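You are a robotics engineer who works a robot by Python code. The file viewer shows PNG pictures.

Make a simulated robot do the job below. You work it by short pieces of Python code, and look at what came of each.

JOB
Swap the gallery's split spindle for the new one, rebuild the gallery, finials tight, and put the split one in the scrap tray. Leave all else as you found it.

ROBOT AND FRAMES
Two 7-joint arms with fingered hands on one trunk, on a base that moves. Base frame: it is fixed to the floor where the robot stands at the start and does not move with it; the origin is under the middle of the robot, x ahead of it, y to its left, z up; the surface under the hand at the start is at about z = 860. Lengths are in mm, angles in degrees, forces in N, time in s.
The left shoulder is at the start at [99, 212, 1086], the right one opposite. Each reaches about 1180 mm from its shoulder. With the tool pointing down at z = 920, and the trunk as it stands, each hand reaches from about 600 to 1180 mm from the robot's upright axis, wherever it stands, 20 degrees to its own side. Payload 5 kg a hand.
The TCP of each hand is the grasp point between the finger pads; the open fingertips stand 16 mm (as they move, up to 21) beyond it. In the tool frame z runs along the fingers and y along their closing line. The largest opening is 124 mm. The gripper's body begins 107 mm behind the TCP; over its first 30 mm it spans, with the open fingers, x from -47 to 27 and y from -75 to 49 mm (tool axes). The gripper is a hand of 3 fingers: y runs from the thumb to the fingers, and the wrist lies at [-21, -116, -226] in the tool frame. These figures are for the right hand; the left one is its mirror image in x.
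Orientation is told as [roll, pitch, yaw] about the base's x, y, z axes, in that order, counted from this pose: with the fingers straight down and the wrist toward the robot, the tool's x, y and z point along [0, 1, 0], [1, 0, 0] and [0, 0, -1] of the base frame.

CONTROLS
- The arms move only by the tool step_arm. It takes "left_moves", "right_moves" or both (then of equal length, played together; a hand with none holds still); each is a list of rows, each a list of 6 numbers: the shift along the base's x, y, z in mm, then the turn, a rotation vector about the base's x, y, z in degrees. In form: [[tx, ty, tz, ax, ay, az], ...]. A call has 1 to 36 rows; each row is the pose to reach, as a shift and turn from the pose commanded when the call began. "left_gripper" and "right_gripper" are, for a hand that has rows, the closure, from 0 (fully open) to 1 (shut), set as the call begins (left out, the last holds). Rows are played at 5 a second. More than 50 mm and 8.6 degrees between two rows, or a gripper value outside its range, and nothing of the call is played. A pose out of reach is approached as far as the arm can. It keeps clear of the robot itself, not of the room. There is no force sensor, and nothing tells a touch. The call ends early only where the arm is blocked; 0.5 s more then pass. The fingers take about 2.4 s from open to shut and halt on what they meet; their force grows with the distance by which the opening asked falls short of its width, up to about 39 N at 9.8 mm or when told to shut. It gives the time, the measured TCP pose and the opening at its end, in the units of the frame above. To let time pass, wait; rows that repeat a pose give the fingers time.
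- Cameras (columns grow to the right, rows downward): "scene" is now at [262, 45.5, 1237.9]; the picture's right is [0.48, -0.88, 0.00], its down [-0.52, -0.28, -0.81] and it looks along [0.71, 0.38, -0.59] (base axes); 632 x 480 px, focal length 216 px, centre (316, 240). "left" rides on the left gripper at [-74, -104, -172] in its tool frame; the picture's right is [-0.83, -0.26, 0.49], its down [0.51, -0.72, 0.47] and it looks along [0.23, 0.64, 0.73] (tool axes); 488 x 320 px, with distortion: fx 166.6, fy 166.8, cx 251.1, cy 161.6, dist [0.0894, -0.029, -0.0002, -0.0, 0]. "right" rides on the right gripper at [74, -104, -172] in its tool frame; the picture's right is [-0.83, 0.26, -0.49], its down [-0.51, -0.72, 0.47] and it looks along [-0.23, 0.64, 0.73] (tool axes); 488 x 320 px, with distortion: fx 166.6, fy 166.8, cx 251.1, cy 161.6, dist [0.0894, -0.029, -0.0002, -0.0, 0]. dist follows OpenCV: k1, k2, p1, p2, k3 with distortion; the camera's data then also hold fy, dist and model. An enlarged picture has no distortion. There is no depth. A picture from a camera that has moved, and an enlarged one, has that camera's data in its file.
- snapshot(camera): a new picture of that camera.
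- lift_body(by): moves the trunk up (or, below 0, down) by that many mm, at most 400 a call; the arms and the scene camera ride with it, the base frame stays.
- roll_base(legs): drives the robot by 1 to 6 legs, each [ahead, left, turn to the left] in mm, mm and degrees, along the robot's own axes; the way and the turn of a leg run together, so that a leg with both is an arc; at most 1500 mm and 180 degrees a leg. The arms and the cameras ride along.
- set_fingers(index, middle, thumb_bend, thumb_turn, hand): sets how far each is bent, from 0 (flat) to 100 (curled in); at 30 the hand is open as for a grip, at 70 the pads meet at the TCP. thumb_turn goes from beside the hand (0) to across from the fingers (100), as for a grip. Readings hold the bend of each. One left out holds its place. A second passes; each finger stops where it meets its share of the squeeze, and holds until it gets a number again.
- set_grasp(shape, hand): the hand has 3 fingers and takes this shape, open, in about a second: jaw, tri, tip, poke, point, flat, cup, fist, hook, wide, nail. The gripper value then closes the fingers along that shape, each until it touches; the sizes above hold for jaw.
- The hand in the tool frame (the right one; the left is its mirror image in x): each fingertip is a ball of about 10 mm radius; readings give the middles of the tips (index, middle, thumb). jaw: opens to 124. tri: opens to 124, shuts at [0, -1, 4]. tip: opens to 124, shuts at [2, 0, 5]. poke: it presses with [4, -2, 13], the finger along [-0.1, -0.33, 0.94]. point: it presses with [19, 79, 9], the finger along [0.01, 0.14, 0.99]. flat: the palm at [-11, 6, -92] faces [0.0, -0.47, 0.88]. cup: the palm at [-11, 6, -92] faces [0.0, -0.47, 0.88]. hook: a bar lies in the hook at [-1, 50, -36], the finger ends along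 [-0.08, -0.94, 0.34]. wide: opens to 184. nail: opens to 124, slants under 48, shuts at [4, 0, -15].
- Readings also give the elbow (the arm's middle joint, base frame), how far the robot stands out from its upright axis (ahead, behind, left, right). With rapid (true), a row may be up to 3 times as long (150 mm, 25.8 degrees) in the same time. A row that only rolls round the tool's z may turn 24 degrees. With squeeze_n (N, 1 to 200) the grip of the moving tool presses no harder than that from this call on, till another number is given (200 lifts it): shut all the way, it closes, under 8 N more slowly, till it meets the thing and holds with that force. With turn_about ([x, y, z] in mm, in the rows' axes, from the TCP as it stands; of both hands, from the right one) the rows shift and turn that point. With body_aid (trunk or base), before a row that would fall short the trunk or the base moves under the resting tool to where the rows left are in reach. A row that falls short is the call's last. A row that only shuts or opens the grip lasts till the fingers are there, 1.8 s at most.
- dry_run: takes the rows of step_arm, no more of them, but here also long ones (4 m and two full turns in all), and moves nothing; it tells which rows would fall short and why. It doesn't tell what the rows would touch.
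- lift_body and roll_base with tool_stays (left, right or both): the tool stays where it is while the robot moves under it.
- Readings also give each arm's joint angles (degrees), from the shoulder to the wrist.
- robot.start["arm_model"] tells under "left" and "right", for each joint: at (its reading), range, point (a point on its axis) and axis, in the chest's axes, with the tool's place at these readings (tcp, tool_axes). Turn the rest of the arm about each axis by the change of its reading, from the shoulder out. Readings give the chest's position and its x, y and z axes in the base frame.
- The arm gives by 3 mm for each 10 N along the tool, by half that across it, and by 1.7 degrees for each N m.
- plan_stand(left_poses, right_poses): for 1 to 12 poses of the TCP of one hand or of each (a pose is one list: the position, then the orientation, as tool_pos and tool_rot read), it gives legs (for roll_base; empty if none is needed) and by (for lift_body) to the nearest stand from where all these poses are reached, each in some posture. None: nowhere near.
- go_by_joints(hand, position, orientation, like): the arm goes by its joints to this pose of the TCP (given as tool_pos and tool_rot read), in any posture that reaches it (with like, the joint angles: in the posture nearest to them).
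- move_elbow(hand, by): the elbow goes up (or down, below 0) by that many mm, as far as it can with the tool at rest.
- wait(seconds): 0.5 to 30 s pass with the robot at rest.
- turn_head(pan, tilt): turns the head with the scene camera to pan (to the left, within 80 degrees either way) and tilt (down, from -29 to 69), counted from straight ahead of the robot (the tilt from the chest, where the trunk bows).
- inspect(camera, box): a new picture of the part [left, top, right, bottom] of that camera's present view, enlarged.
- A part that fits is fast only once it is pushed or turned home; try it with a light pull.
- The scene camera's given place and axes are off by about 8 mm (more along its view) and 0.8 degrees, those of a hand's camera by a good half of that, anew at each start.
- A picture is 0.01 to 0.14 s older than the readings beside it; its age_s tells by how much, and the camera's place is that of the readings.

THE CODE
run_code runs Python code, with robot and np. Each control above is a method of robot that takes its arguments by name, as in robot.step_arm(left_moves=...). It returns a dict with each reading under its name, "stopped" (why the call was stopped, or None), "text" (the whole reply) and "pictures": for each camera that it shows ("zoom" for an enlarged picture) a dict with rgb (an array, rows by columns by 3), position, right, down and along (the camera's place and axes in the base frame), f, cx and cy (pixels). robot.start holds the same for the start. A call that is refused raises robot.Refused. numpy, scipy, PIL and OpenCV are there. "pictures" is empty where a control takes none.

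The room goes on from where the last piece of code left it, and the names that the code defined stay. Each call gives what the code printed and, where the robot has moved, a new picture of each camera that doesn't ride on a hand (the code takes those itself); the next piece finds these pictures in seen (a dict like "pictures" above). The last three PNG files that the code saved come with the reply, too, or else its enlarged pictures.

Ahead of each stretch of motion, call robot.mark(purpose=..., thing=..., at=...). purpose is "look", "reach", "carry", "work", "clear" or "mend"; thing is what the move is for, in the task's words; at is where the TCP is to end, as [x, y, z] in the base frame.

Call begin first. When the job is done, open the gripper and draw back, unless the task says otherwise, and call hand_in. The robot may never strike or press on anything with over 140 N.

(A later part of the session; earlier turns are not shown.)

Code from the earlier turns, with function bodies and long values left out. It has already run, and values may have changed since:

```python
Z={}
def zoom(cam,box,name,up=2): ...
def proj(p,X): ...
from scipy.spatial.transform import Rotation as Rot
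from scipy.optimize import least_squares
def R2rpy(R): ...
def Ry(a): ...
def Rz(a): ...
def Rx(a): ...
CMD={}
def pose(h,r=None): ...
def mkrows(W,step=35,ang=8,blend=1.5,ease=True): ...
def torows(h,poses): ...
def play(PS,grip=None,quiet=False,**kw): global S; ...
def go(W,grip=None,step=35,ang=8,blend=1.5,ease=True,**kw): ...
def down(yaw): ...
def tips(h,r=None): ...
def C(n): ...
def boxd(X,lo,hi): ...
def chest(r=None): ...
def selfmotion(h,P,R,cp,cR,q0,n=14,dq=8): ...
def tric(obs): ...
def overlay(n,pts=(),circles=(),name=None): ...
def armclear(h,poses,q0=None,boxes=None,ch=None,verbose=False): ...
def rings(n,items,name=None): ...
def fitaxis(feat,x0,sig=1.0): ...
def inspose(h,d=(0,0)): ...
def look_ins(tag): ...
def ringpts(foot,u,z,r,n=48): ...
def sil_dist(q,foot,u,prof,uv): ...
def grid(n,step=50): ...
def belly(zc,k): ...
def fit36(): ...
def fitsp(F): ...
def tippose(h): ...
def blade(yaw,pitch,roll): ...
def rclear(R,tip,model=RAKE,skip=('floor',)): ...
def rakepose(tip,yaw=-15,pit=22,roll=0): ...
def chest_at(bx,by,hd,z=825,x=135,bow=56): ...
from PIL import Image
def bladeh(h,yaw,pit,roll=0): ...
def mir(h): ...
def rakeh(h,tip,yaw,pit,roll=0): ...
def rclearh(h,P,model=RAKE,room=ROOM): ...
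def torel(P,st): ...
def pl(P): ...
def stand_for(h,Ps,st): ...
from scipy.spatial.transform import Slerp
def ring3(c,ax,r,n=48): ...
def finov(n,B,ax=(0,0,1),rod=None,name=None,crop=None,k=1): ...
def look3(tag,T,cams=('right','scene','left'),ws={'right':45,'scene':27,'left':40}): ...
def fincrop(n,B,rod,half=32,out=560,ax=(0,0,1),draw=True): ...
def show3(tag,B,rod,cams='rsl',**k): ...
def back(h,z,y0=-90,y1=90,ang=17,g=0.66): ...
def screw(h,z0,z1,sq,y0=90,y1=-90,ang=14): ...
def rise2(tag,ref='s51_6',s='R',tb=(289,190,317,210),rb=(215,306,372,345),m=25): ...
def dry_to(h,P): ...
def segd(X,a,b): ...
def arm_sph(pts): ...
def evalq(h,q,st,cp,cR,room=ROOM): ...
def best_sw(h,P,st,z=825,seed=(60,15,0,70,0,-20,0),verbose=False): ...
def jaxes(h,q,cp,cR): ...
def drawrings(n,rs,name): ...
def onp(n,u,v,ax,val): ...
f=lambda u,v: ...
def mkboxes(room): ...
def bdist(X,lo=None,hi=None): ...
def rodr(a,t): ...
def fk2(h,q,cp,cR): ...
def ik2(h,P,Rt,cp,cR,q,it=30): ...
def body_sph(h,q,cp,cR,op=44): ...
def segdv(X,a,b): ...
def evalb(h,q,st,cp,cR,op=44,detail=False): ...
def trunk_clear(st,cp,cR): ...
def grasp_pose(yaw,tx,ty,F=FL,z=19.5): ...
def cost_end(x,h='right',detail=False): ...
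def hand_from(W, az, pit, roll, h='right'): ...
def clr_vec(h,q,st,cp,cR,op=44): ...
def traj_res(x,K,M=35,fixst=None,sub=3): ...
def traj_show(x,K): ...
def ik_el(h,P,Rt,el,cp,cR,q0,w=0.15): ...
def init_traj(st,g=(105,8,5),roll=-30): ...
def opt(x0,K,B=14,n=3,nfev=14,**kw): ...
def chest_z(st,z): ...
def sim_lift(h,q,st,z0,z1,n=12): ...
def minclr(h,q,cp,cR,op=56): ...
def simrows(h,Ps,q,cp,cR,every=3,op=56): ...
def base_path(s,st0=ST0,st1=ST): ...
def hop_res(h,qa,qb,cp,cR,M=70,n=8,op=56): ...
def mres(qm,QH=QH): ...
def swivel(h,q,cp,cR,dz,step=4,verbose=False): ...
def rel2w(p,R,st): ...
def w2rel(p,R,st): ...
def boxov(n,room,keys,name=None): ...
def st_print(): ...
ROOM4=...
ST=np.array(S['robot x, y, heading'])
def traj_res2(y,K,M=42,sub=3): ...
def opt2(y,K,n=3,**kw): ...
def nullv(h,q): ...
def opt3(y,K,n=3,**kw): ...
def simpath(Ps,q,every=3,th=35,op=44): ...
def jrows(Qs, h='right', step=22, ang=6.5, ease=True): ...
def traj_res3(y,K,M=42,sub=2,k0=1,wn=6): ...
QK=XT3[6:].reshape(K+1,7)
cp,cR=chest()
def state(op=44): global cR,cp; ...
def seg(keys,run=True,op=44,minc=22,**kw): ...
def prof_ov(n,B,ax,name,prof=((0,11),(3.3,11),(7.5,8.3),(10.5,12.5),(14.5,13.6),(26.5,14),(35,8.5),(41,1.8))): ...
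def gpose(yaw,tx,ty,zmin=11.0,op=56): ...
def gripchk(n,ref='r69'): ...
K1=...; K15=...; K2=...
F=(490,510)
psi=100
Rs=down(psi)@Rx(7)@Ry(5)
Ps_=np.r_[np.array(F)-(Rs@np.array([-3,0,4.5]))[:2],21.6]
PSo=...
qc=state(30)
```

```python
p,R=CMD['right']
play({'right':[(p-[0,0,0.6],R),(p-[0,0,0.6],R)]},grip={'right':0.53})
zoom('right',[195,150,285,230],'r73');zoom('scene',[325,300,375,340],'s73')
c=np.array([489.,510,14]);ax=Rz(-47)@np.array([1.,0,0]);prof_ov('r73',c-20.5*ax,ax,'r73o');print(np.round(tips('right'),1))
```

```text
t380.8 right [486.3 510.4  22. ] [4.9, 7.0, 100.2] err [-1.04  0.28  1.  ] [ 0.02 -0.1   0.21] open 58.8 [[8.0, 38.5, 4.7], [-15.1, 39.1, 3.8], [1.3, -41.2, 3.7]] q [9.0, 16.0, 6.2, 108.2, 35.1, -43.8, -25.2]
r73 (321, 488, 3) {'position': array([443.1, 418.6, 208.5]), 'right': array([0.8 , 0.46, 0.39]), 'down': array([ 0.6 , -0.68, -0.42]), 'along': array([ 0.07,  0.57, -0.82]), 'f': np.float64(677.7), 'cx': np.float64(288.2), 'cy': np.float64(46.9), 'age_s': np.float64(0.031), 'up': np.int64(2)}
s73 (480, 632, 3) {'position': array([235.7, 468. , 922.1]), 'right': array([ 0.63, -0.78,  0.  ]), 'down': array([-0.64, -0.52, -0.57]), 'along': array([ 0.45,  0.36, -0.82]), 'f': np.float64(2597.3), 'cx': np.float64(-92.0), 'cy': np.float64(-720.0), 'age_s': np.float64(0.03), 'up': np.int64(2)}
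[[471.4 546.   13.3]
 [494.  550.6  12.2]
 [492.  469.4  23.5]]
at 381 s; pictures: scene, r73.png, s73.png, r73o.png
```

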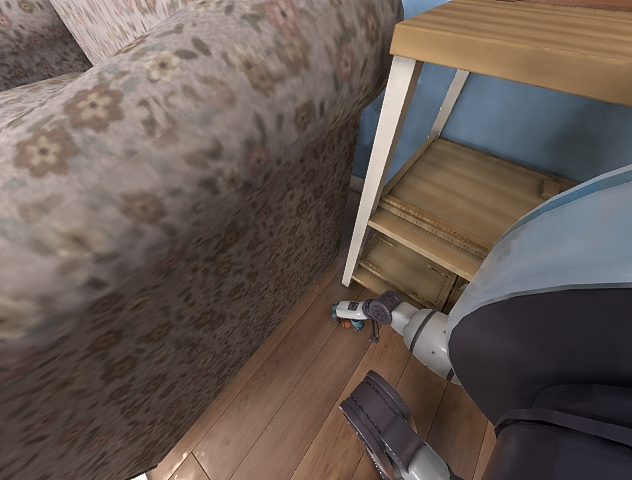

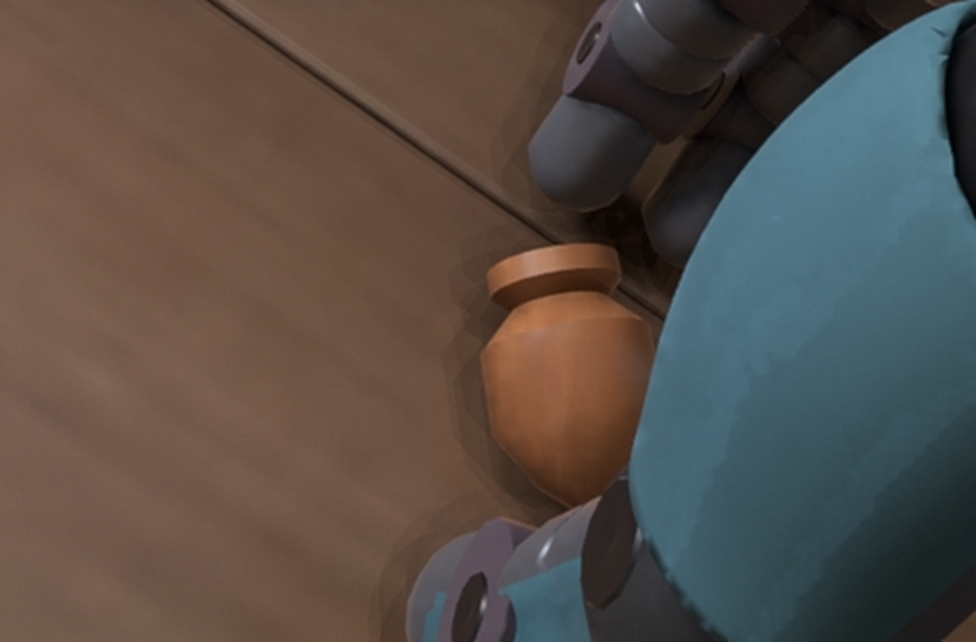

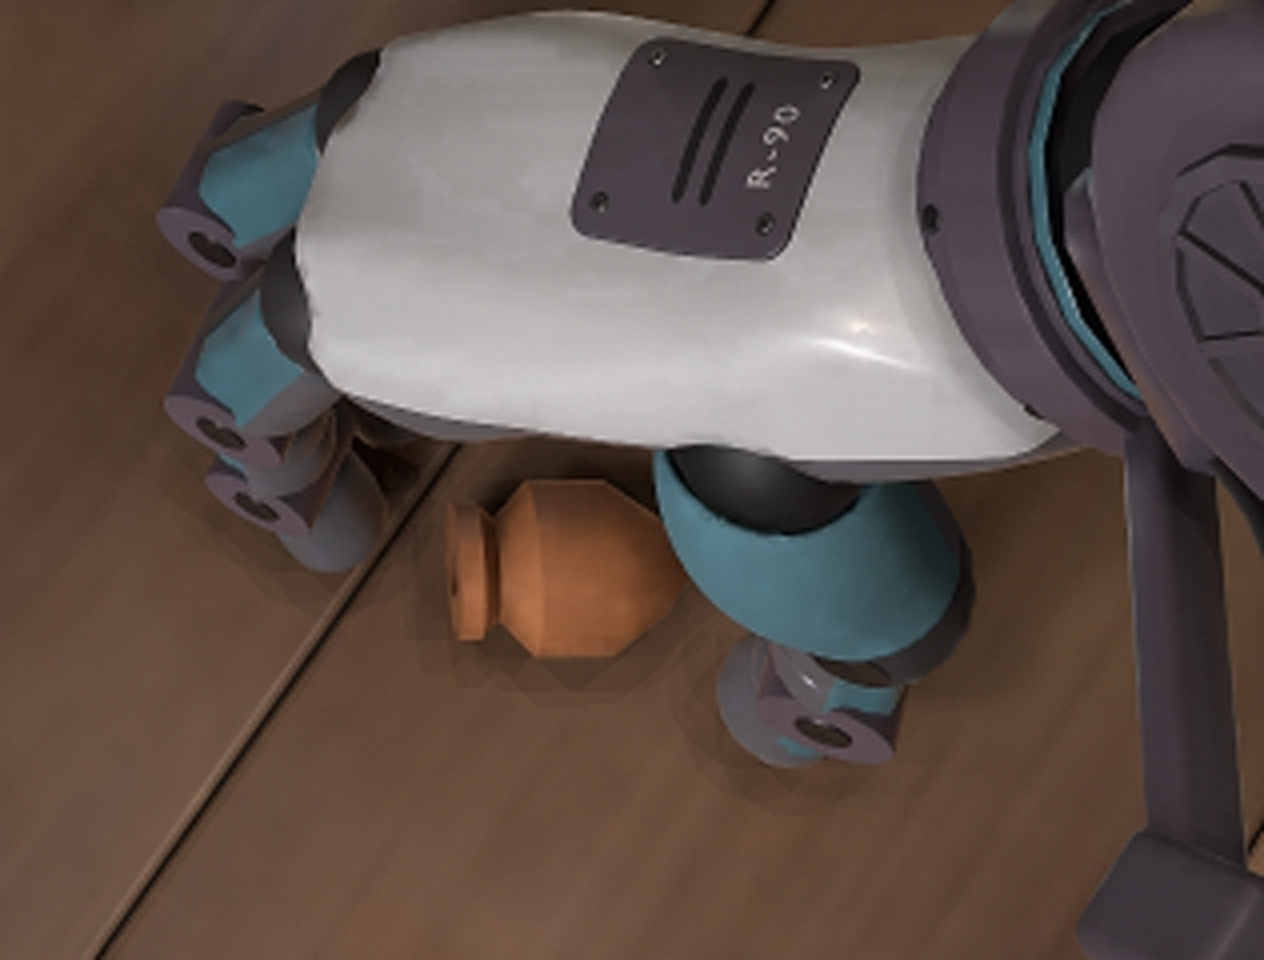

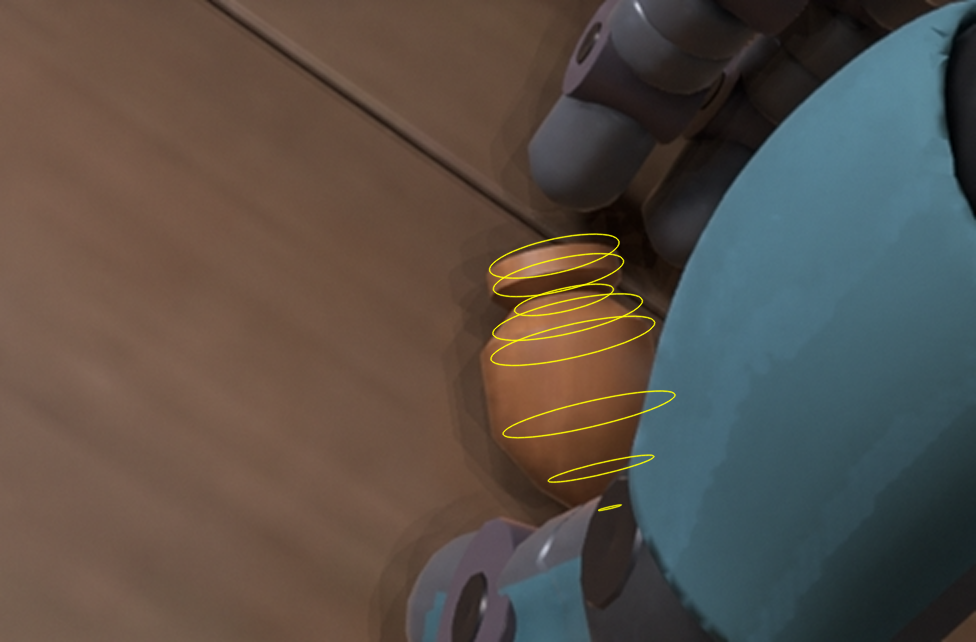

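```python
def sil(n,B,ax,h,r,sg):
    q=C(n);c=B+ax*h;e=np.cross(ax,c-q['position']);e/=np.linalg.norm(e);return proj(q,c+sg*r*e)
def fitfin(obs,x0,free3d=False):
    def mk(x):
        ax=Rz(x[2])@Ry(x[3] if free3d else 0)@np.array([1.,0,0]);c=np.array([x[0],x[1],x[4] if free3d else 13.9]);return c-20.5*ax,ax
    def f(x):
        B,ax=mk(x);o=[]
        for n,h,r,u,v in obs:
            d=[sil(n,B,ax,h,r,s)-[u,v] for s in(1,-1)];o+=list(min(d,key=np.linalg.norm))
        return np.array(o)
    s=least_squares(f,x0);return s.x,np.round(s.fun,1),mk(s.x)
ob_r=[('r73',14.5,13.6,481,357),('r73',26.5,14,492,435),('r73',0,11,487,272),('r73',0,11,616,247),('r73',4,11,490,297),('r73',4,11,621,275)]
ob_s=[('s73',14.5,13.6,527,480),('s73',26.5,14,605,480),('s73',14.5,13.6,538,657),('s73',26.5,14,617,658),('s73',0,11,448,503),('s73',0,11,457,640)]
a=fitfin(ob_r,[488,509,-50]);b=fitfin(ob_s,[488,509,-50]);print(a[:2],b[:2],sep='\n')
```

```text
(array([488.15, 508.43, -50.22]), array([ 1.7,  3.1, -1.3,  0.2, -0.8, -0.6,  0.9,  2.2, -0.5, -2.3,  0.2, -2.7]))
(array([489.28, 509.78, -49.61]), array([ 4.5,  3.5, -3.3, -0.3,  4.4, -1.2, -3.3, -1. , -0.7, -1.6, -1.6,  0.7]))
at 381 s; pictures: none, as the robot has not moved
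```

```python
FC=np.array([488.4,508.8,14.4]);Rg=down(40)@Ry(10);Pg=FC-Rg@np.array([-2.3,0,4.5]);print(Pg,np.round(Pg+np.array([[8.5,39,5],[-16,39,4.5],[0,-40,3]])@Rg.T,1))
robot.mark(purpose='mend',thing='fallen left finial',at=[float(v) for v in Pg])
sl=Slerp([0,1],Rot.from_matrix([CMD['right'][1],Rg]))
PS=mkrows({'right':[((CMD['right'][0]+Pg)/2+[0,0,3],sl(0.5).as_matrix()),(Pg,Rg)]},ang=7)
r=robot.dry_run(right_moves=torows('right',PS['right']));print(r['text']);assert 'every row' in r['text']
play(PS);qc=state(58)
zoom('right',[195,150,285,230],'r74');zoom('scene',[325,300,375,340],'s74')
ax=Rz(-50)@np.array([1.,0,0]);prof_ov('r74',FC-[0,0,.5]-20.5*ax,ax,'r74o');print(np.round(tips('right'),1))
```

```text
[487.45 509.94  19.23] [[511.4 542.1  15.8]
 [526.9 523.5  12. ]
 [456.5 484.6  16.3]]
every row is in reach
right fingertips at the last pose, as now bent (base frame): [[510.0, 541.0, 16.0], [526.0, 524.0, 12.0], [454.0, 485.0, 15.0]]
STOPPED time_s: 382.2
left_tool_pos: [-463.6, 540.0, 669.1]
left_tool_rot: [-0.4, 0.2, 103.8]
left_opening: 58.7
left_shape: jaw
left_bend: [51.0, 51.0, 51.0, 100.0]
left_fingertips: [[-8.9, 39.1, 4.9], [15.7, 39.2, 4.8], [-0.1, -40.3, 4.6]]
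left_joint angles: [-10.7, 37.1, 97.8, 134.0, 84.6, -90.4, 7.5]
left_elbow: [-393.8, 76.2, 632.4]
right_tool_pos: [485.0, 511.3, 23.3]
right_tool_rot: [4.5, 6.5, 99.9]
right_opening: 58.7
right_shape: jaw
right_bend: [51.0, 50.0, 51.0, 100.0]
right_fingertips: [[8.0, 38.5, 4.7], [-15.0, 40.1, 5.0], [1.3, -41.2, 3.7]]
right_joint angles: [8.4, 27.5, -3.2, 108.6, 29.9, -36.6, -8.0]
right_elbow: [570.0, 40.0, 463.6]
right joints allow a turn about the tool's z of: [30.0, -260.0]
trunk travel left (down, up): [-5.0, 558.0]
robot x, y, heading: [146.7, 153.8, 83.9]
stands out: [482.0, 296.0, 704.0, 514.0]
chest position: [164.4, 310.7, 829.8]
chest axes: [[0.0715, 0.6702, -0.7387], [-0.9944, 0.1059, -0.0001], [0.0781, 0.7346, 0.674]]
head pan, tilt: [-44.9, 55.0]
stopped in row 1 (right hand): the arm was blocked; the commanded pose is now the measured one
Traceback (most recent call last):
  File "code161", line 6, in <module>
    play(PS);qc=state(58)
    ~~~~^^^^
  File "code12", line 56, in play
    raise RuntimeError('stopped')
RuntimeError: stopped
at 382 s; pictures: scene
```

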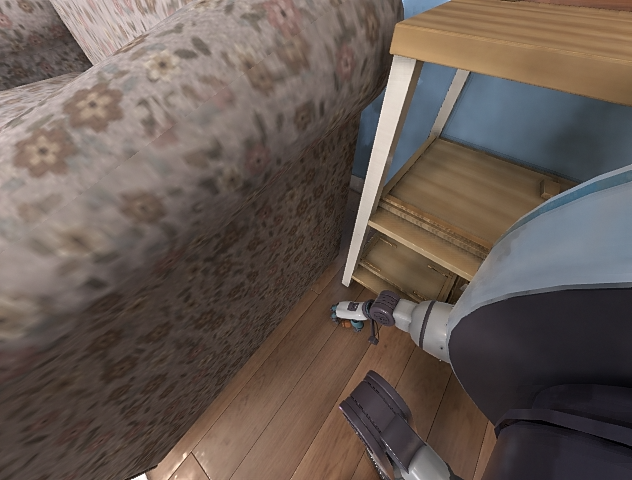

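```python
robot.mark(purpose='mend',thing='right elbow off the shelf',at=[485,511,23])
S=robot.move_elbow(hand='right',by=-27);CMD['right']=pose('right');print(S['stopped'],S['right_tool_pos']);qc=state(58)
zoom('right',[195,150,285,230],'r74');zoom('scene',[330,130,600,340],'s74');boxov('s74',ROOM4,['shelf2'])
Image.fromarray(np.hstack([Z['r73']['rgb'],Z['r74']['rgb']])).resize((1464,481),Image.LANCZOS).save('a.png')
```

```text
None [485.2, 511.8, 22.9]
q [  8.6  17.6   4.8 108.6  34.2 -42.4 -22.4] el [491.3, 29.2, 441.3] wr [539. 429. 257.] fkerr [-0.2 -0.6 -1.1] chest [163.  309.8 829.6] {'floor': (43, 'midP')}
r74 (321, 488, 3) {'position': array([440.9, 418.7, 208.5]), 'right': array([0.8 , 0.45, 0.39]), 'down': array([ 0.59, -0.68, -0.42]), 'along': array([ 0.08,  0.57, -0.82]), 'f': np.float64(677.7), 'cx': np.float64(288.2), 'cy': np.float64(46.9), 'age_s': np.float64(0.044), 'up': np.int64(2)}
s74 (480, 632, 3) {'position': array([235.7, 468.2, 921.1]), 'right': array([ 0.63, -0.78,  0.  ]), 'down': array([-0.64, -0.52, -0.57]), 'along': array([ 0.45,  0.36, -0.82]), 'f': np.float64(494.7), 'cx': np.float64(-24.6), 'cy': np.float64(251.4), 'age_s': np.float64(0.043), 'up': np.int64(2)}
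at 383 s; pictures: scene, s74.png, s74x.png, a.png
```

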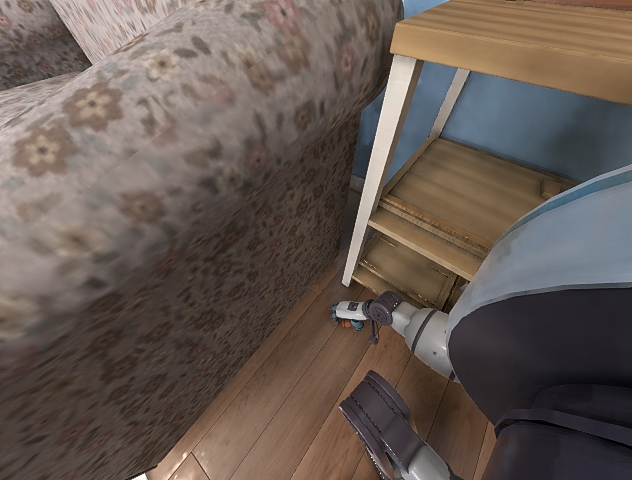

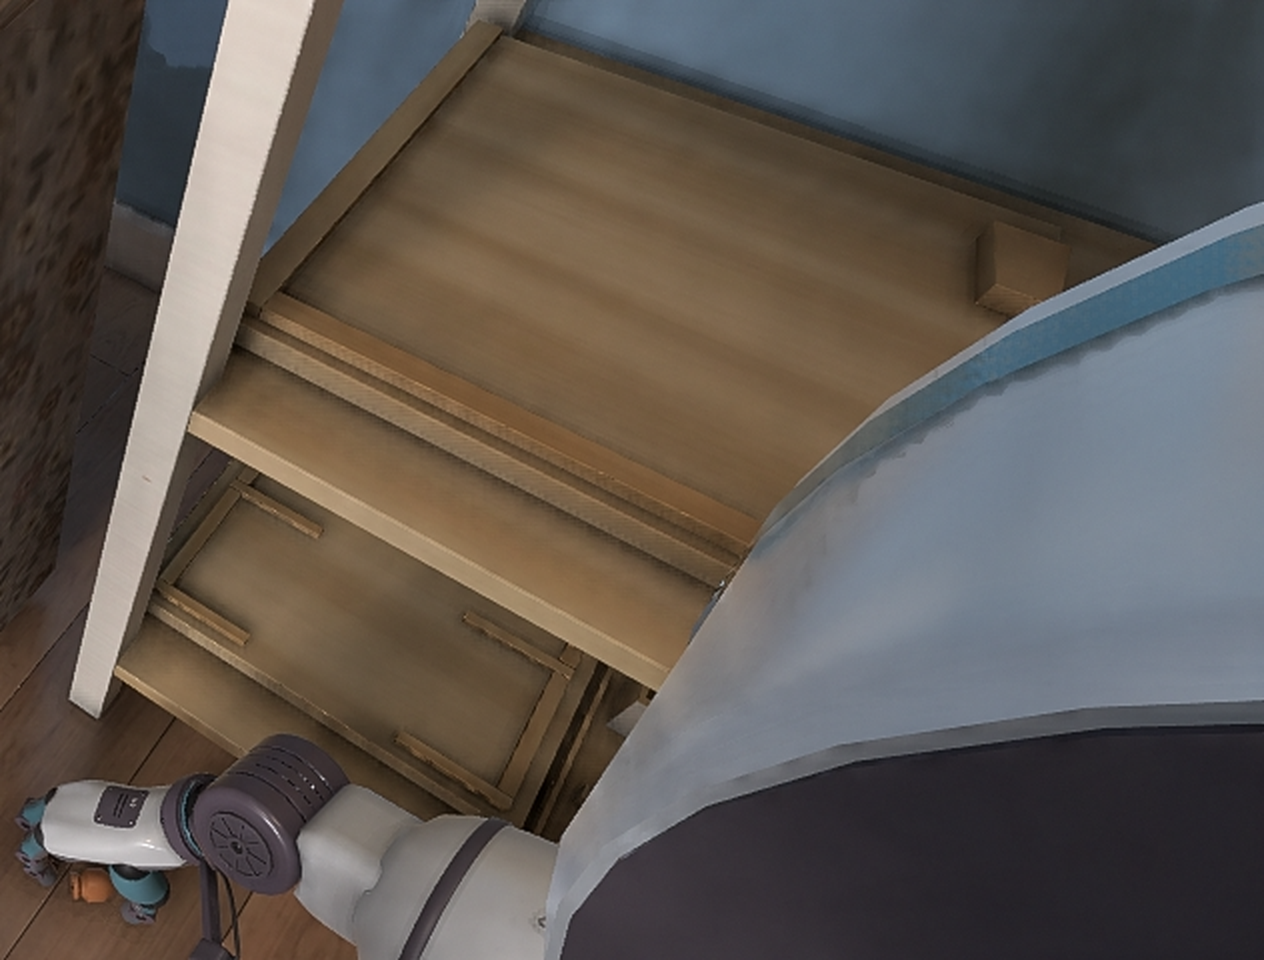

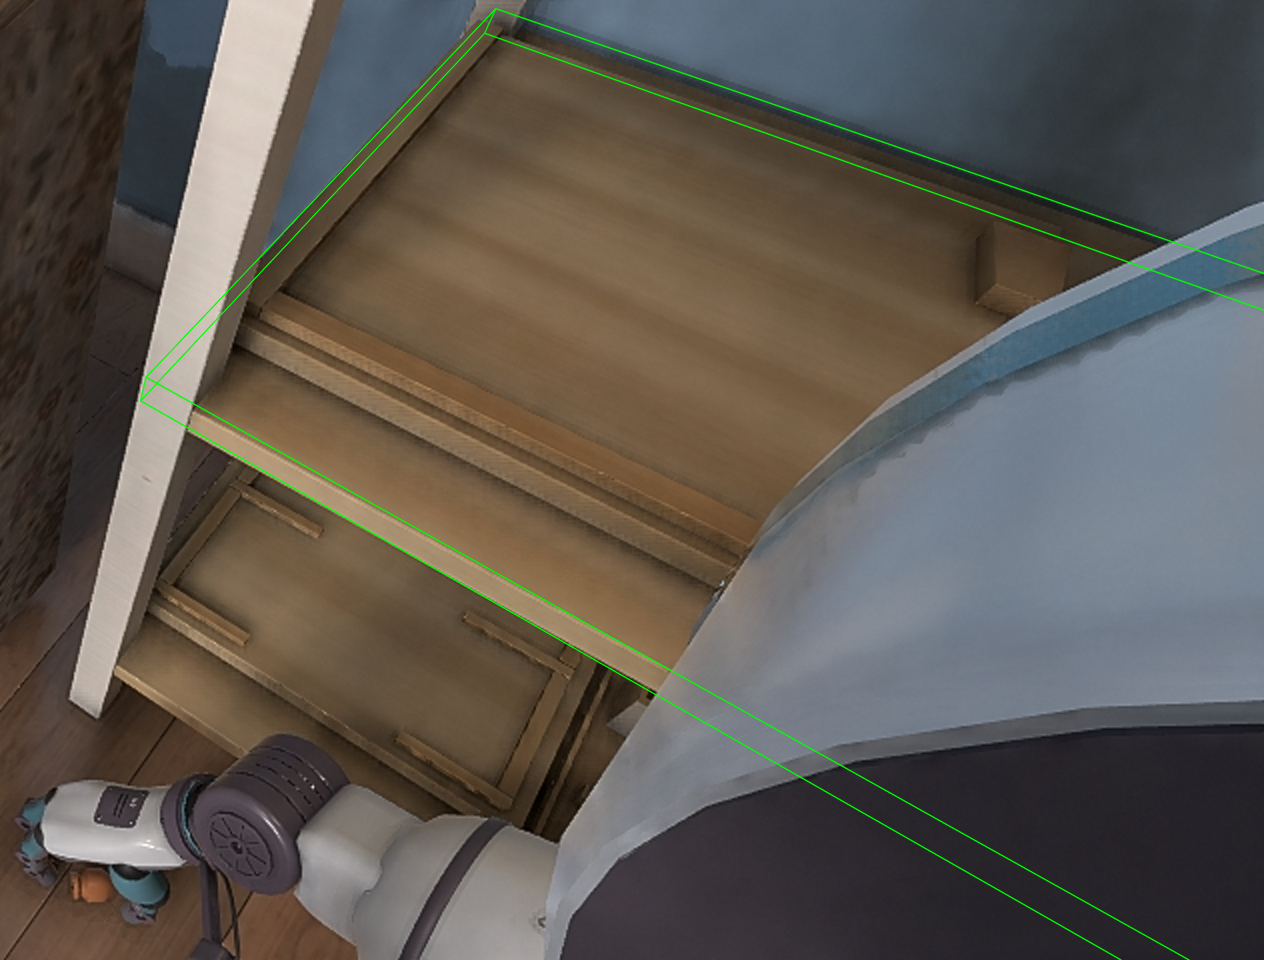

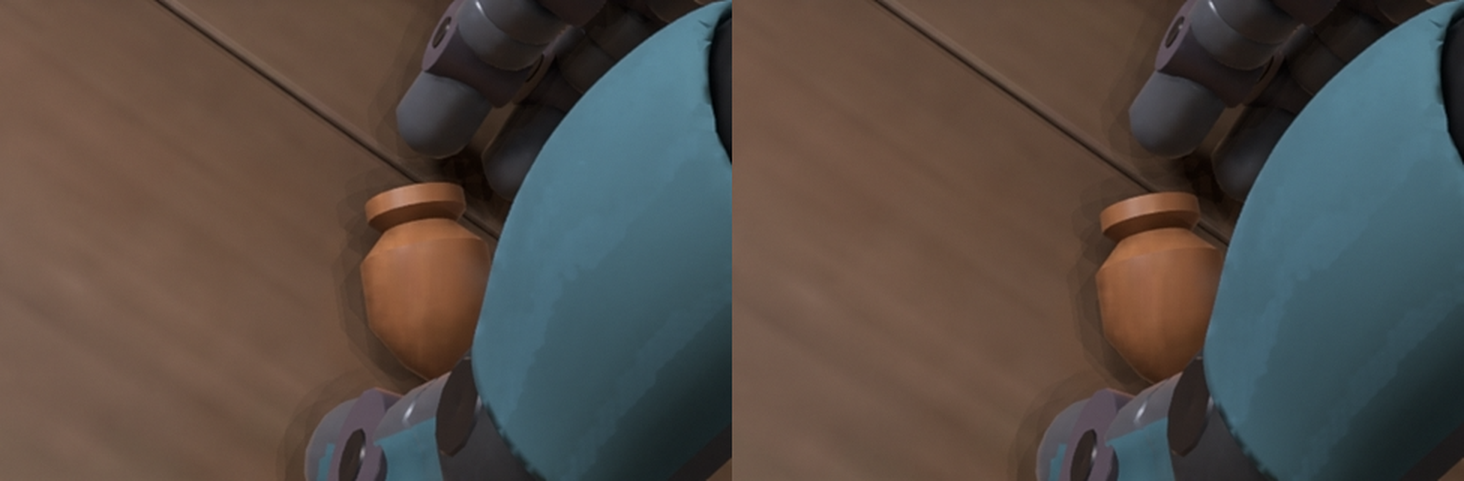

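```python
p,R=CMD['right'];H=55
qa,e=ik2('right',p+[0,0,H],R,cp,cR,qc);print(np.round(qa),np.round(fk2('right',qa,cp,cR)[2][3]))
for el in((470,-30,470),(450,-30,470)):
    qb,e=ik_el('right',Pg+[0,0,H],Rg,np.array(el,float),cp,cR,qa,w=0.1);print('target',np.round(qb),round(e,2))
    for s in np.linspace(0,1,7):
        q=qa+(qb-qa)*s;P,R_,pts,_=fk2('right',q,cp,cR);print('  ',np.round(P),np.round(R2rpy(R_)),np.round(pts[3]),evalb('right',q,ST,cp,cR,op=58,detail=True))
    q,e=ik2('right',Pg,Rg,cp,cR,qb);print('  down',np.round(q),np.round(fk2('right',q,cp,cR)[2][3]),evalb('right',q,ST,cp,cR,op=58,detail=True))
```

```text
[  6.  18.   7. 117.  33. -48. -19.] [498.  11. 452.]
target [  2.  16.  -4. 118. -26. -47.  77.] 0.15
   [485. 512.  78.] [  4.   7. 100.] [498.  11. 452.] {'shelf2': (49, 'elb'), 'sofa': (49, 'midP'), 'self': (65, 'ua0.50')}
   [484. 502.  69.] [ 4.  9. 89.] [493.   7. 455.] {'shelf2': (54, 'elb'), 'sofa': (60, 'midP'), 'self': (64, 'ua0.50')}
   [484. 497.  63.] [ 4. 10. 79.] [488.   2. 457.] {'shelf2': (59, 'elb'), 'sofa': (70, 'midP'), 'self': (62, 'ua0.50')}
   [485. 495.  60.] [ 3. 10. 68.] [483.  -3. 459.] {'shelf2': (64, 'elb'), 'self': (60, 'ua0.50')}
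   [486. 497.  61.] [ 4.  7. 58.] [478.  -7. 462.] {'shelf2': (69, 'elb'), 'self': (59, 'ua0.50')}
   [487. 502.  65.] [ 6.  4. 49.] [473. -12. 465.] {'shelf1': (68, 'midP'), 'self': (57, 'ua0.50')}
   [487. 510.  74.] [10. -0. 40.] [468. -17. 468.] {'shelf1': (63, 'midP'), 'self': (46, 'bulb1')}
  down [  5.  14.  -4. 110. -29. -41.  79.] [454.   0. 449.] {'floor': (46, 'midP'), 'self': (42, 'bulb2')}
target [  2.  13.  -2. 118. -25. -46.  74.] 0.15
   [485. 512.  78.] [  4.   7. 100.] [498.  11. 452.] {'shelf2': (49, 'elb'), 'sofa': (49, 'midP'), 'self': (65, 'ua0.50')}
   [484. 503.  69.] [ 4.  9. 89.] [490.   6. 454.] {'shelf2': (57, 'elb'), 'sofa': (59, 'midP'), 'self': (62, 'ua0.50')}
   [484. 498.  63.] [ 4. 10. 79.] [482.   1. 456.] {'shelf2': (65, 'elb'), 'sofa': (69, 'midP'), 'self': (59, 'ua0.50')}
   [485. 496.  61.] [ 4.  9. 68.] [474.  -4. 458.] {'self': (56, 'ua0.50')}
   [486. 498.  61.] [ 4.  7. 58.] [466.  -9. 460.] {'self': (53, 'ua0.50')}
   [487. 503.  66.] [ 6.  4. 49.] [458. -14. 462.] {'shelf1': (68, 'midP'), 'self': (50, 'ua0.50')}
   [487. 510.  74.] [10. -0. 40.] [450. -19. 465.] {'shelf1': (63, 'midP'), 'self': (41, 'bulb1')}
  down [  5.  11.  -2. 110. -28. -40.  76.] [436.  -1. 447.] {'floor': (46, 'midP'), 'self': (35, 'bulb2')}
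at 383 s; pictures: none, as the robot has not moved
```

```python
robot.mark(purpose='mend',thing='fallen left finial',at=[float(v) for v in Pg])
go({'right':[(p+[0,0,H],R)]},step=20);qa=state(58)
qb,e=ik_el('right',Pg+[0,0,H],Rg,np.array((460,-30,470.)),cp,cR,qa,w=0.1)
def gbj(h,P,R,q):
    global S
    t0=S['time_s'];S=robot.go_by_joints(hand=h,position=[float(v) for v in P],orientation=[float(v) for v in R2rpy(R)],like=[float(v) for v in q]);print(S['stopped'],round(S['time_s']-t0,1),S[h+'_tool_pos'],S[h+'_tool_rot']);CMD[h]=(np.array(P,float),R) if not S['stopped'] else pose(h)
gbj('right',Pg+[0,0,H],Rg,qb);qc=state(58)
zoom('right',[190,150,290,250],'r75');zoom('scene',[325,300,375,340],'s75')
prof_ov('r75',FC-[0,0,.5]-20.5*ax,Rz(-50)@np.array([1.,0,0]),'r75o')
```

```text
t384.8 right [485.2 511.8  77. ] [4.5, 6.6, 99.9] err [-0.   0.  -0.9] [-0.1  -0.02 -0.  ] open 58.2 [[8.0, 38.5, 4.7], [-14.8, 38.7, 5.1], [1.3, -41.2, 3.7]] q [5.9, 18.4, 6.9, 116.7, 33.1, -47.6, -18.8]
q [  5.9  18.4   6.9 116.7  33.1 -47.6 -18.8] el [502.3, 12.6, 456.1] wr [539. 429. 311.] fkerr [-0.2 -1.  -0.5] chest [163.1 309.9 829.6] {'shelf2': (47, 'elb')}
None 3.1 [486.8, 510.1, 73.9] [10.2, -0.2, 40.2]
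q [  1.8  16.5  -4.4 118.3 -26.8 -46.6  78.5] el [475.6, -14.3, 468.2] wr [438. 388. 291.] fkerr [ 0.6 -0.1 -0.2] chest [163.  309.8 829.7] {'self': (48, 'bulb1')}
r75 (321, 488, 3) {'position': array([380.2, 474.2, 254.7]), 'right': array([ 0.78, -0.52,  0.34]), 'down': array([-0.28, -0.78, -0.56]), 'along': array([ 0.56,  0.34, -0.76]), 'f': np.float64(546.1), 'cx': np.float64(279.4), 'cy': np.float64(37.8), 'age_s': np.float64(0.039), 'up': np.int64(2)}
s75 (480, 632, 3) {'position': array([235.7, 468.2, 921.1]), 'right': array([ 0.63, -0.78,  0.  ]), 'down': array([-0.64, -0.52, -0.57]), 'along': array([ 0.45,  0.36, -0.82]), 'f': np.float64(2597.3), 'cx': np.float64(-92.0), 'cy': np.float64(-720.0), 'age_s': np.float64(0.038), 'up': np.int64(2)}
at 388 s; pictures: scene, r75.png, s75.png, r75o.png
```

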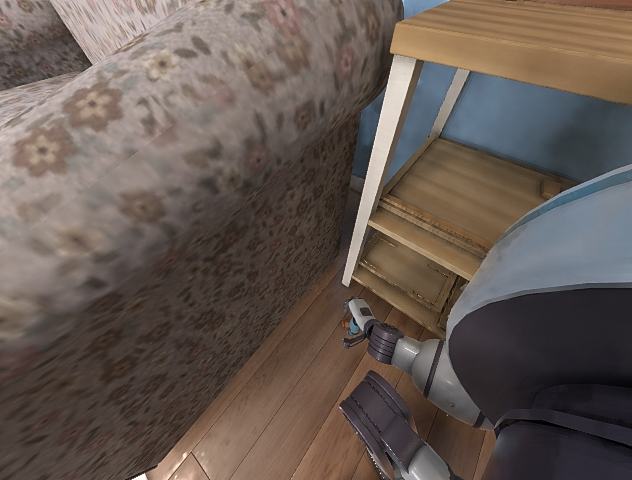

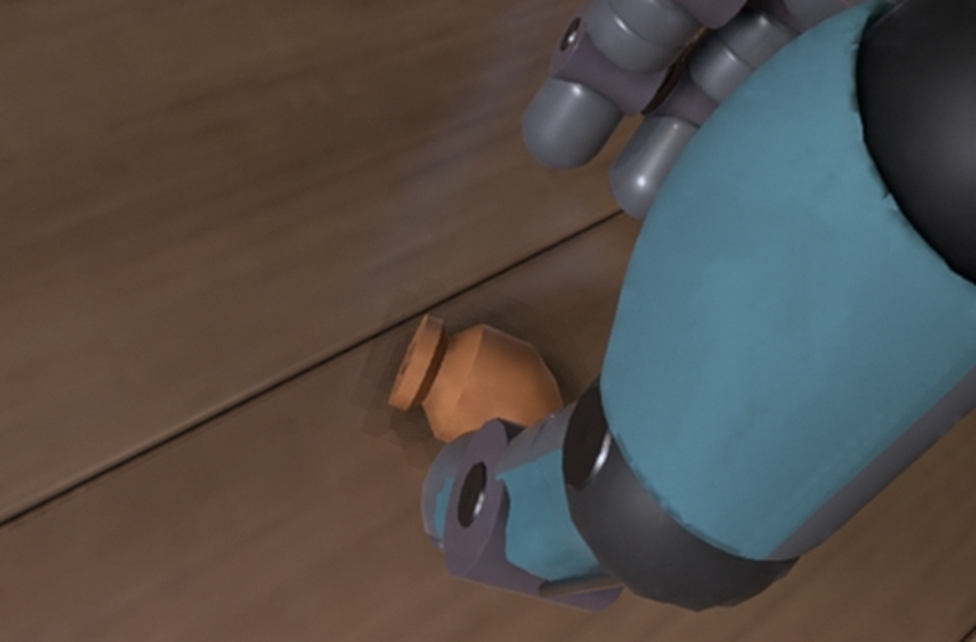

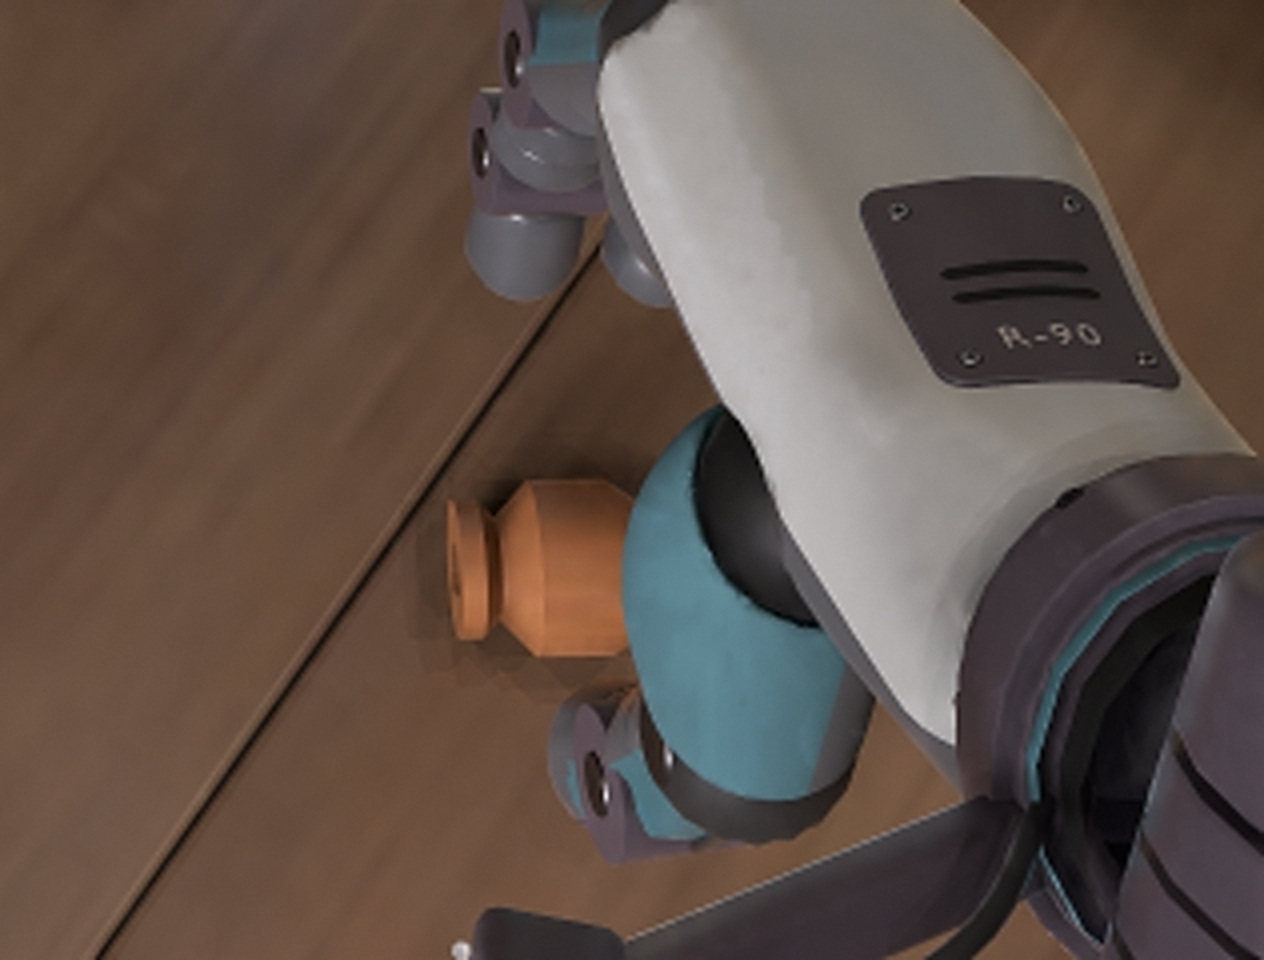

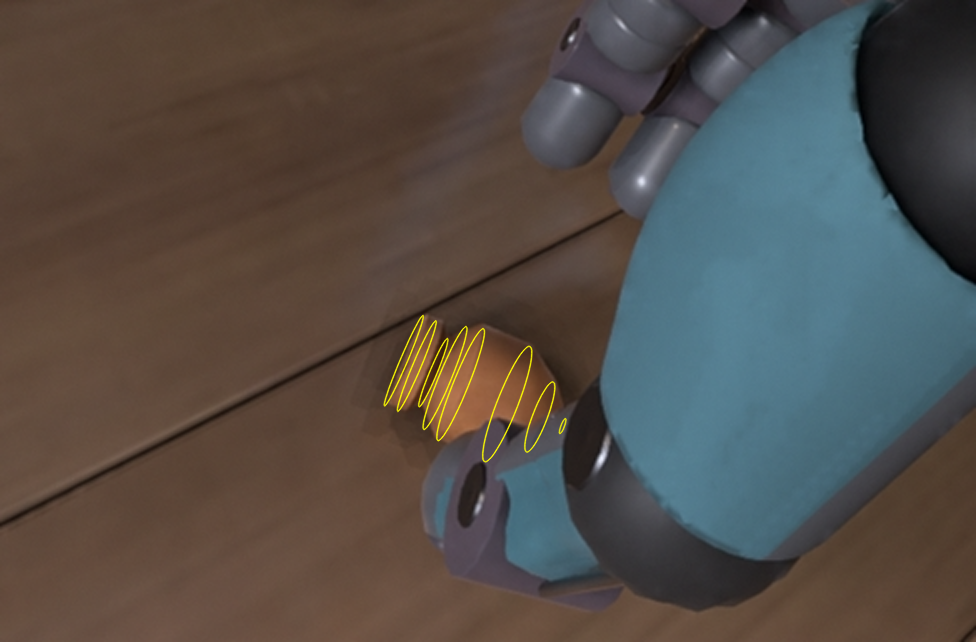

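```python
Pg2=Pg+[0.5,-0.3,0]
go({'right':[(Pg2,Rg)]},step=15,grip={'right':0.62});qc=state(46)
play({'right':[CMD['right']]*4},grip={'right':1},squeeze_n=6);print(np.round(tips('right'),1),S['right_bend'])
zoom('right',[195,150,285,230],'r76');zoom('scene',[325,300,375,340],'s76');
```

```text
t389.4 right [488.5 510.9  19.9] [10.2, -0.2, 40.2] err [0.55 1.26 0.67] [ 0.28 -0.02  0.2 ] open 48.2 [[8.0, 33.7, 5.0], [-14.9, 32.7, 4.9], [0.6, -34.5, 2.6]] q [4.8, 14.7, -5.0, 109.7, -30.2, -41.4, 81.4]
q [  4.8  14.7  -5.  109.7 -30.2 -41.4  81.4] el [462.9, 2.1, 453.1] wr [438. 389. 236.] fkerr [-0.2  0.2 -1.6] chest [163.4 311.6 830.3] {'floor': (45, 'midP'), 'self': (46, 'bulb2')}
t391.6 right [488.1 510.9  20.1] [10.2, -0.2, 40.2] err [0.15 1.26 0.87] [ 0.28 -0.02  0.2 ] open 22.4 [[7.9, 19.7, 3.6], [-15.6, 18.5, 5.0], [1.3, -23.3, 4.1]] q [4.8, 14.7, -5.1, 109.8, -30.1, -41.4, 81.3]
[[497.7 530.   18. ]
 [511.6 511.8  12.5]
 [469.  497.4  16.2]] [64.0, 64.0, 63.0, 100.0]
r76 (321, 488, 3) {'position': array([379.8, 473.9, 200.8]), 'right': array([ 0.78, -0.52,  0.34]), 'down': array([-0.28, -0.78, -0.56]), 'along': array([ 0.55,  0.34, -0.76]), 'f': np.float64(677.7), 'cx': np.float64(288.2), 'cy': np.float64(46.9), 'age_s': np.float64(0.043), 'up': np.int64(2)}
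s76 (480, 632, 3) {'position': array([235.8, 468.1, 921.8]), 'right': array([ 0.63, -0.78,  0.  ]), 'down': array([-0.64, -0.52, -0.57]), 'along': array([ 0.45,  0.36, -0.82]), 'f': np.float64(2597.3), 'cx': np.float64(-92.0), 'cy': np.float64(-720.0), 'age_s': np.float64(0.042), 'up': np.int64(2)}
at 392 s; pictures: scene, r76.png, s76.png
```

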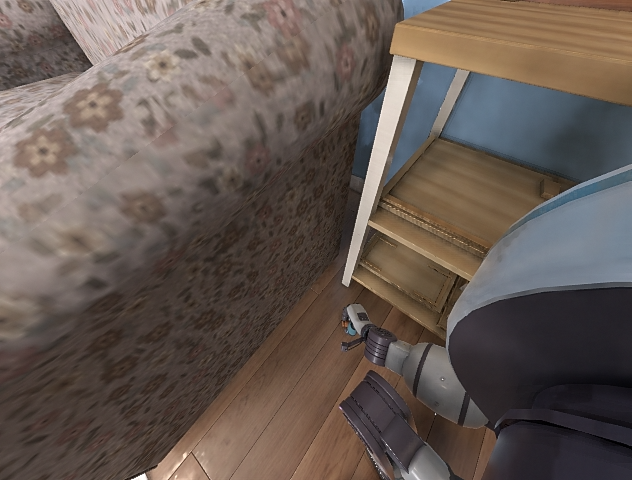

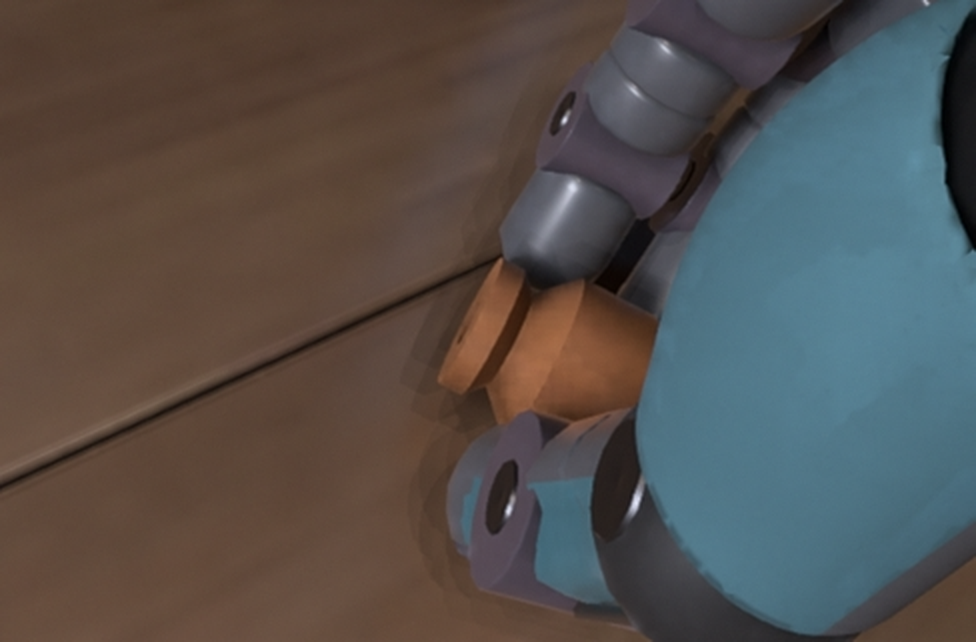

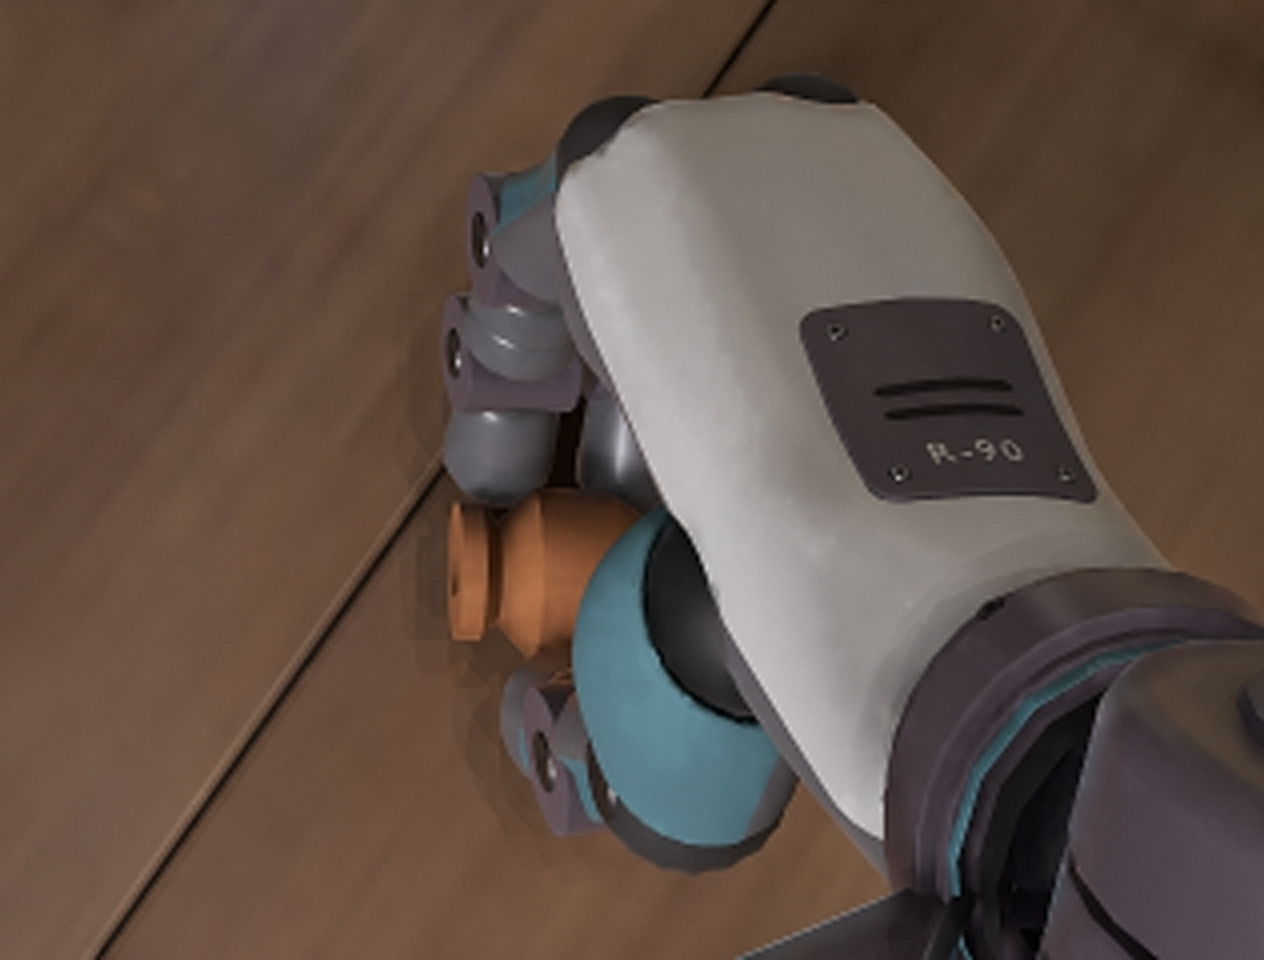

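```python
p,R=CMD['right']
play({'right':[(p+[0,0,dz],R) for dz in(3,9,18,32,48,62,70)]});qa=state(24);gripchk('r77','r76')
for qb in([-18,4,12,124,10,-10,-20.],[-18,5,11,124,-10,-12,20.]):
    qb=np.array(qb);print('to',qb)
    for s in np.linspace(0,1,6):
        q=qa+(qb-qa)*s;P,R_,pts,_=fk2('right',q,cp,cR);print('  ',np.round(P),np.round(R2rpy(R_)),np.round(pts[3]),evalb('right',q,ST,cp,cR,op=24,detail=True))
    P0,R0_=fk2('right',qb,cp,cR)[:2];q=qb.copy()
    for z,x,bow in((930,129,43.7),(1029,100.6,39.7),(1166,70,30.7),(1303,39,21.7)):
        c_,R_=chest_at(*ST,z=z,x=x,bow=bow);q,e=ik2('right',P0+[0,0,z-830],R0_,c_,R_,q);print('   up',z,np.round(q),np.round(fk2('right',q,c_,R_)[2][3]),minclr('right',q,c_,R_,24))
    print('   sweep',[minclr('right',q,*chest_z(base_path(s),1303),24) for s in(0,.2,.4,.5,.6,.8,1)])
```

```text
t393.4 right [487.3 509.3  88.3] [10.2, -0.1, 40.1] err [-0.65 -0.34 -0.93] [0.22 0.05 0.1 ] open 21.4 [[7.6, 20.5, 4.8], [-15.6, 18.5, 5.0], [1.3, -23.3, 4.1]] q [1.1, 17.1, -4.3, 120.4, -26.0, -48.0, 78.2]
q [  1.1  17.1  -4.3 120.4 -26.  -48.   78.2] el [477.7, -17.1, 477.0] wr [438. 390. 306.] fkerr [0.1 2.2 0.1] chest [163.4 311.6 830.4] {}
r77 (321, 488, 3) {'position': array([381.5, 474.2, 270.4]), 'right': array([ 0.78, -0.52,  0.34]), 'down': array([-0.28, -0.78, -0.55]), 'along': array([ 0.56,  0.34, -0.76]), 'f': np.float64(677.7), 'cx': np.float64(288.2), 'cy': np.float64(46.9), 'age_s': np.float64(0.029), 'up': np.int64(2)}
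to [-18.   4.  12. 124.  10. -10. -20.]
   [487. 511.  88.] [10. -0. 40.] [480. -18. 474.] {'shelf1': (69, 'midP'), 'shelf2': (67, 'elb'), 'self': (50, 'bulb1')}
   [473. 481.  85.] [ 7.  1. 53.] [458. -42. 492.] {'self': (54, 'bulb1')}
   [469. 453.  89.] [ 4. -1. 65.] [437. -64. 513.] {'self': (47, 'ua0.25')}
   [474. 429.  99.] [-1. -4. 76.] [415. -85. 535.] {'self': (28, 'cam')}
   [491. 407. 115.] [-9. -7. 86.] [ 393. -103.  560.] {'self': (25, 'ua0.25')}
   [517. 384. 136.] [-19.  -9.  94.] [ 371. -119.  587.] {'self': (16, 'ua0.25')}
   up 930 [-19.   4.  12. 124.  10. -14. -20.] [ 370. -134.  664.] (99, 'wr+', 'shelf2')
   up 1029 [-19.   4.  12. 124.   9. -17. -20.] [ 368. -147.  741.] (106, 'palm2', 'shelf2')
   up 1166 [-25.   4.  12. 124.   9. -20. -21.] [ 367. -157.  857.] (87, 'mid', 'shelf2')
   up 1303 [-30.   4.  12. 123.   9. -23. -21.] [ 365. -166.  973.] (81, 'wr+', 'top')
   sweep [(220, 'kn2', 'top'), (165, 'kn2', 'top'), (132, 'kn2', 'top'), (123, 'kn2', 'top'), (119, 'kn2', 'top'), (102, 'wr+', 'top'), (82, 'wr+', 'top')]
to [-18.   5.  11. 124. -10. -12.  20.]
   [487. 511.  88.] [10. -0. 40.] [480. -18. 474.] {'shelf1': (69, 'midP'), 'shelf2': (67, 'elb'), 'self': (50, 'bulb1')}
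   [481. 486.  90.] [ 9. -1. 48.] [460. -42. 493.] {'self': (54, 'bulb1')}
   [481. 461.  95.] [ 7. -2. 56.] [440. -64. 513.] {'self': (50, 'ua0.25')}
   [485. 436. 104.] [ 4. -5. 63.] [419. -85. 536.] {'self': (39, 'cam')}
   [496. 411. 117.] [-0. -8. 70.] [ 399. -103.  560.] {'self': (28, 'cam')}
   [511. 386. 135.] [ -6. -11.  77.] [ 379. -119.  587.] {'self': (21, 'ua0.25')}
   up 930 [-19.   6.  10. 124. -10. -16.  20.] [ 386. -135.  666.] (102, 'wr+', 'shelf2')
   up 1029 [-20.   7.  10. 124.  -9. -19.  20.] [ 393. -149.  745.] (89, 'kn2', 'shelf2')
   up 1166 [-25.   8.   9. 124.  -9. -22.  19.] [ 399. -160.  862.] (87, 'midD', 'shelf2')
   up 1303 [-31.   9.   8. 123.  -8. -25.  19.] [ 404. -170.  980.] (83, 'wr+', 'top')
   sweep [(222, 'kn2', 'top'), (161, 'kn2', 'top'), (126, 'kn2', 'top'), (116, 'kn2', 'top'), (111, 'palm', 'top'), (103, 'wr+', 'top'), (85, 'wr+', 'top')]
at 393 s; pictures: scene, r77.png, a.png
```

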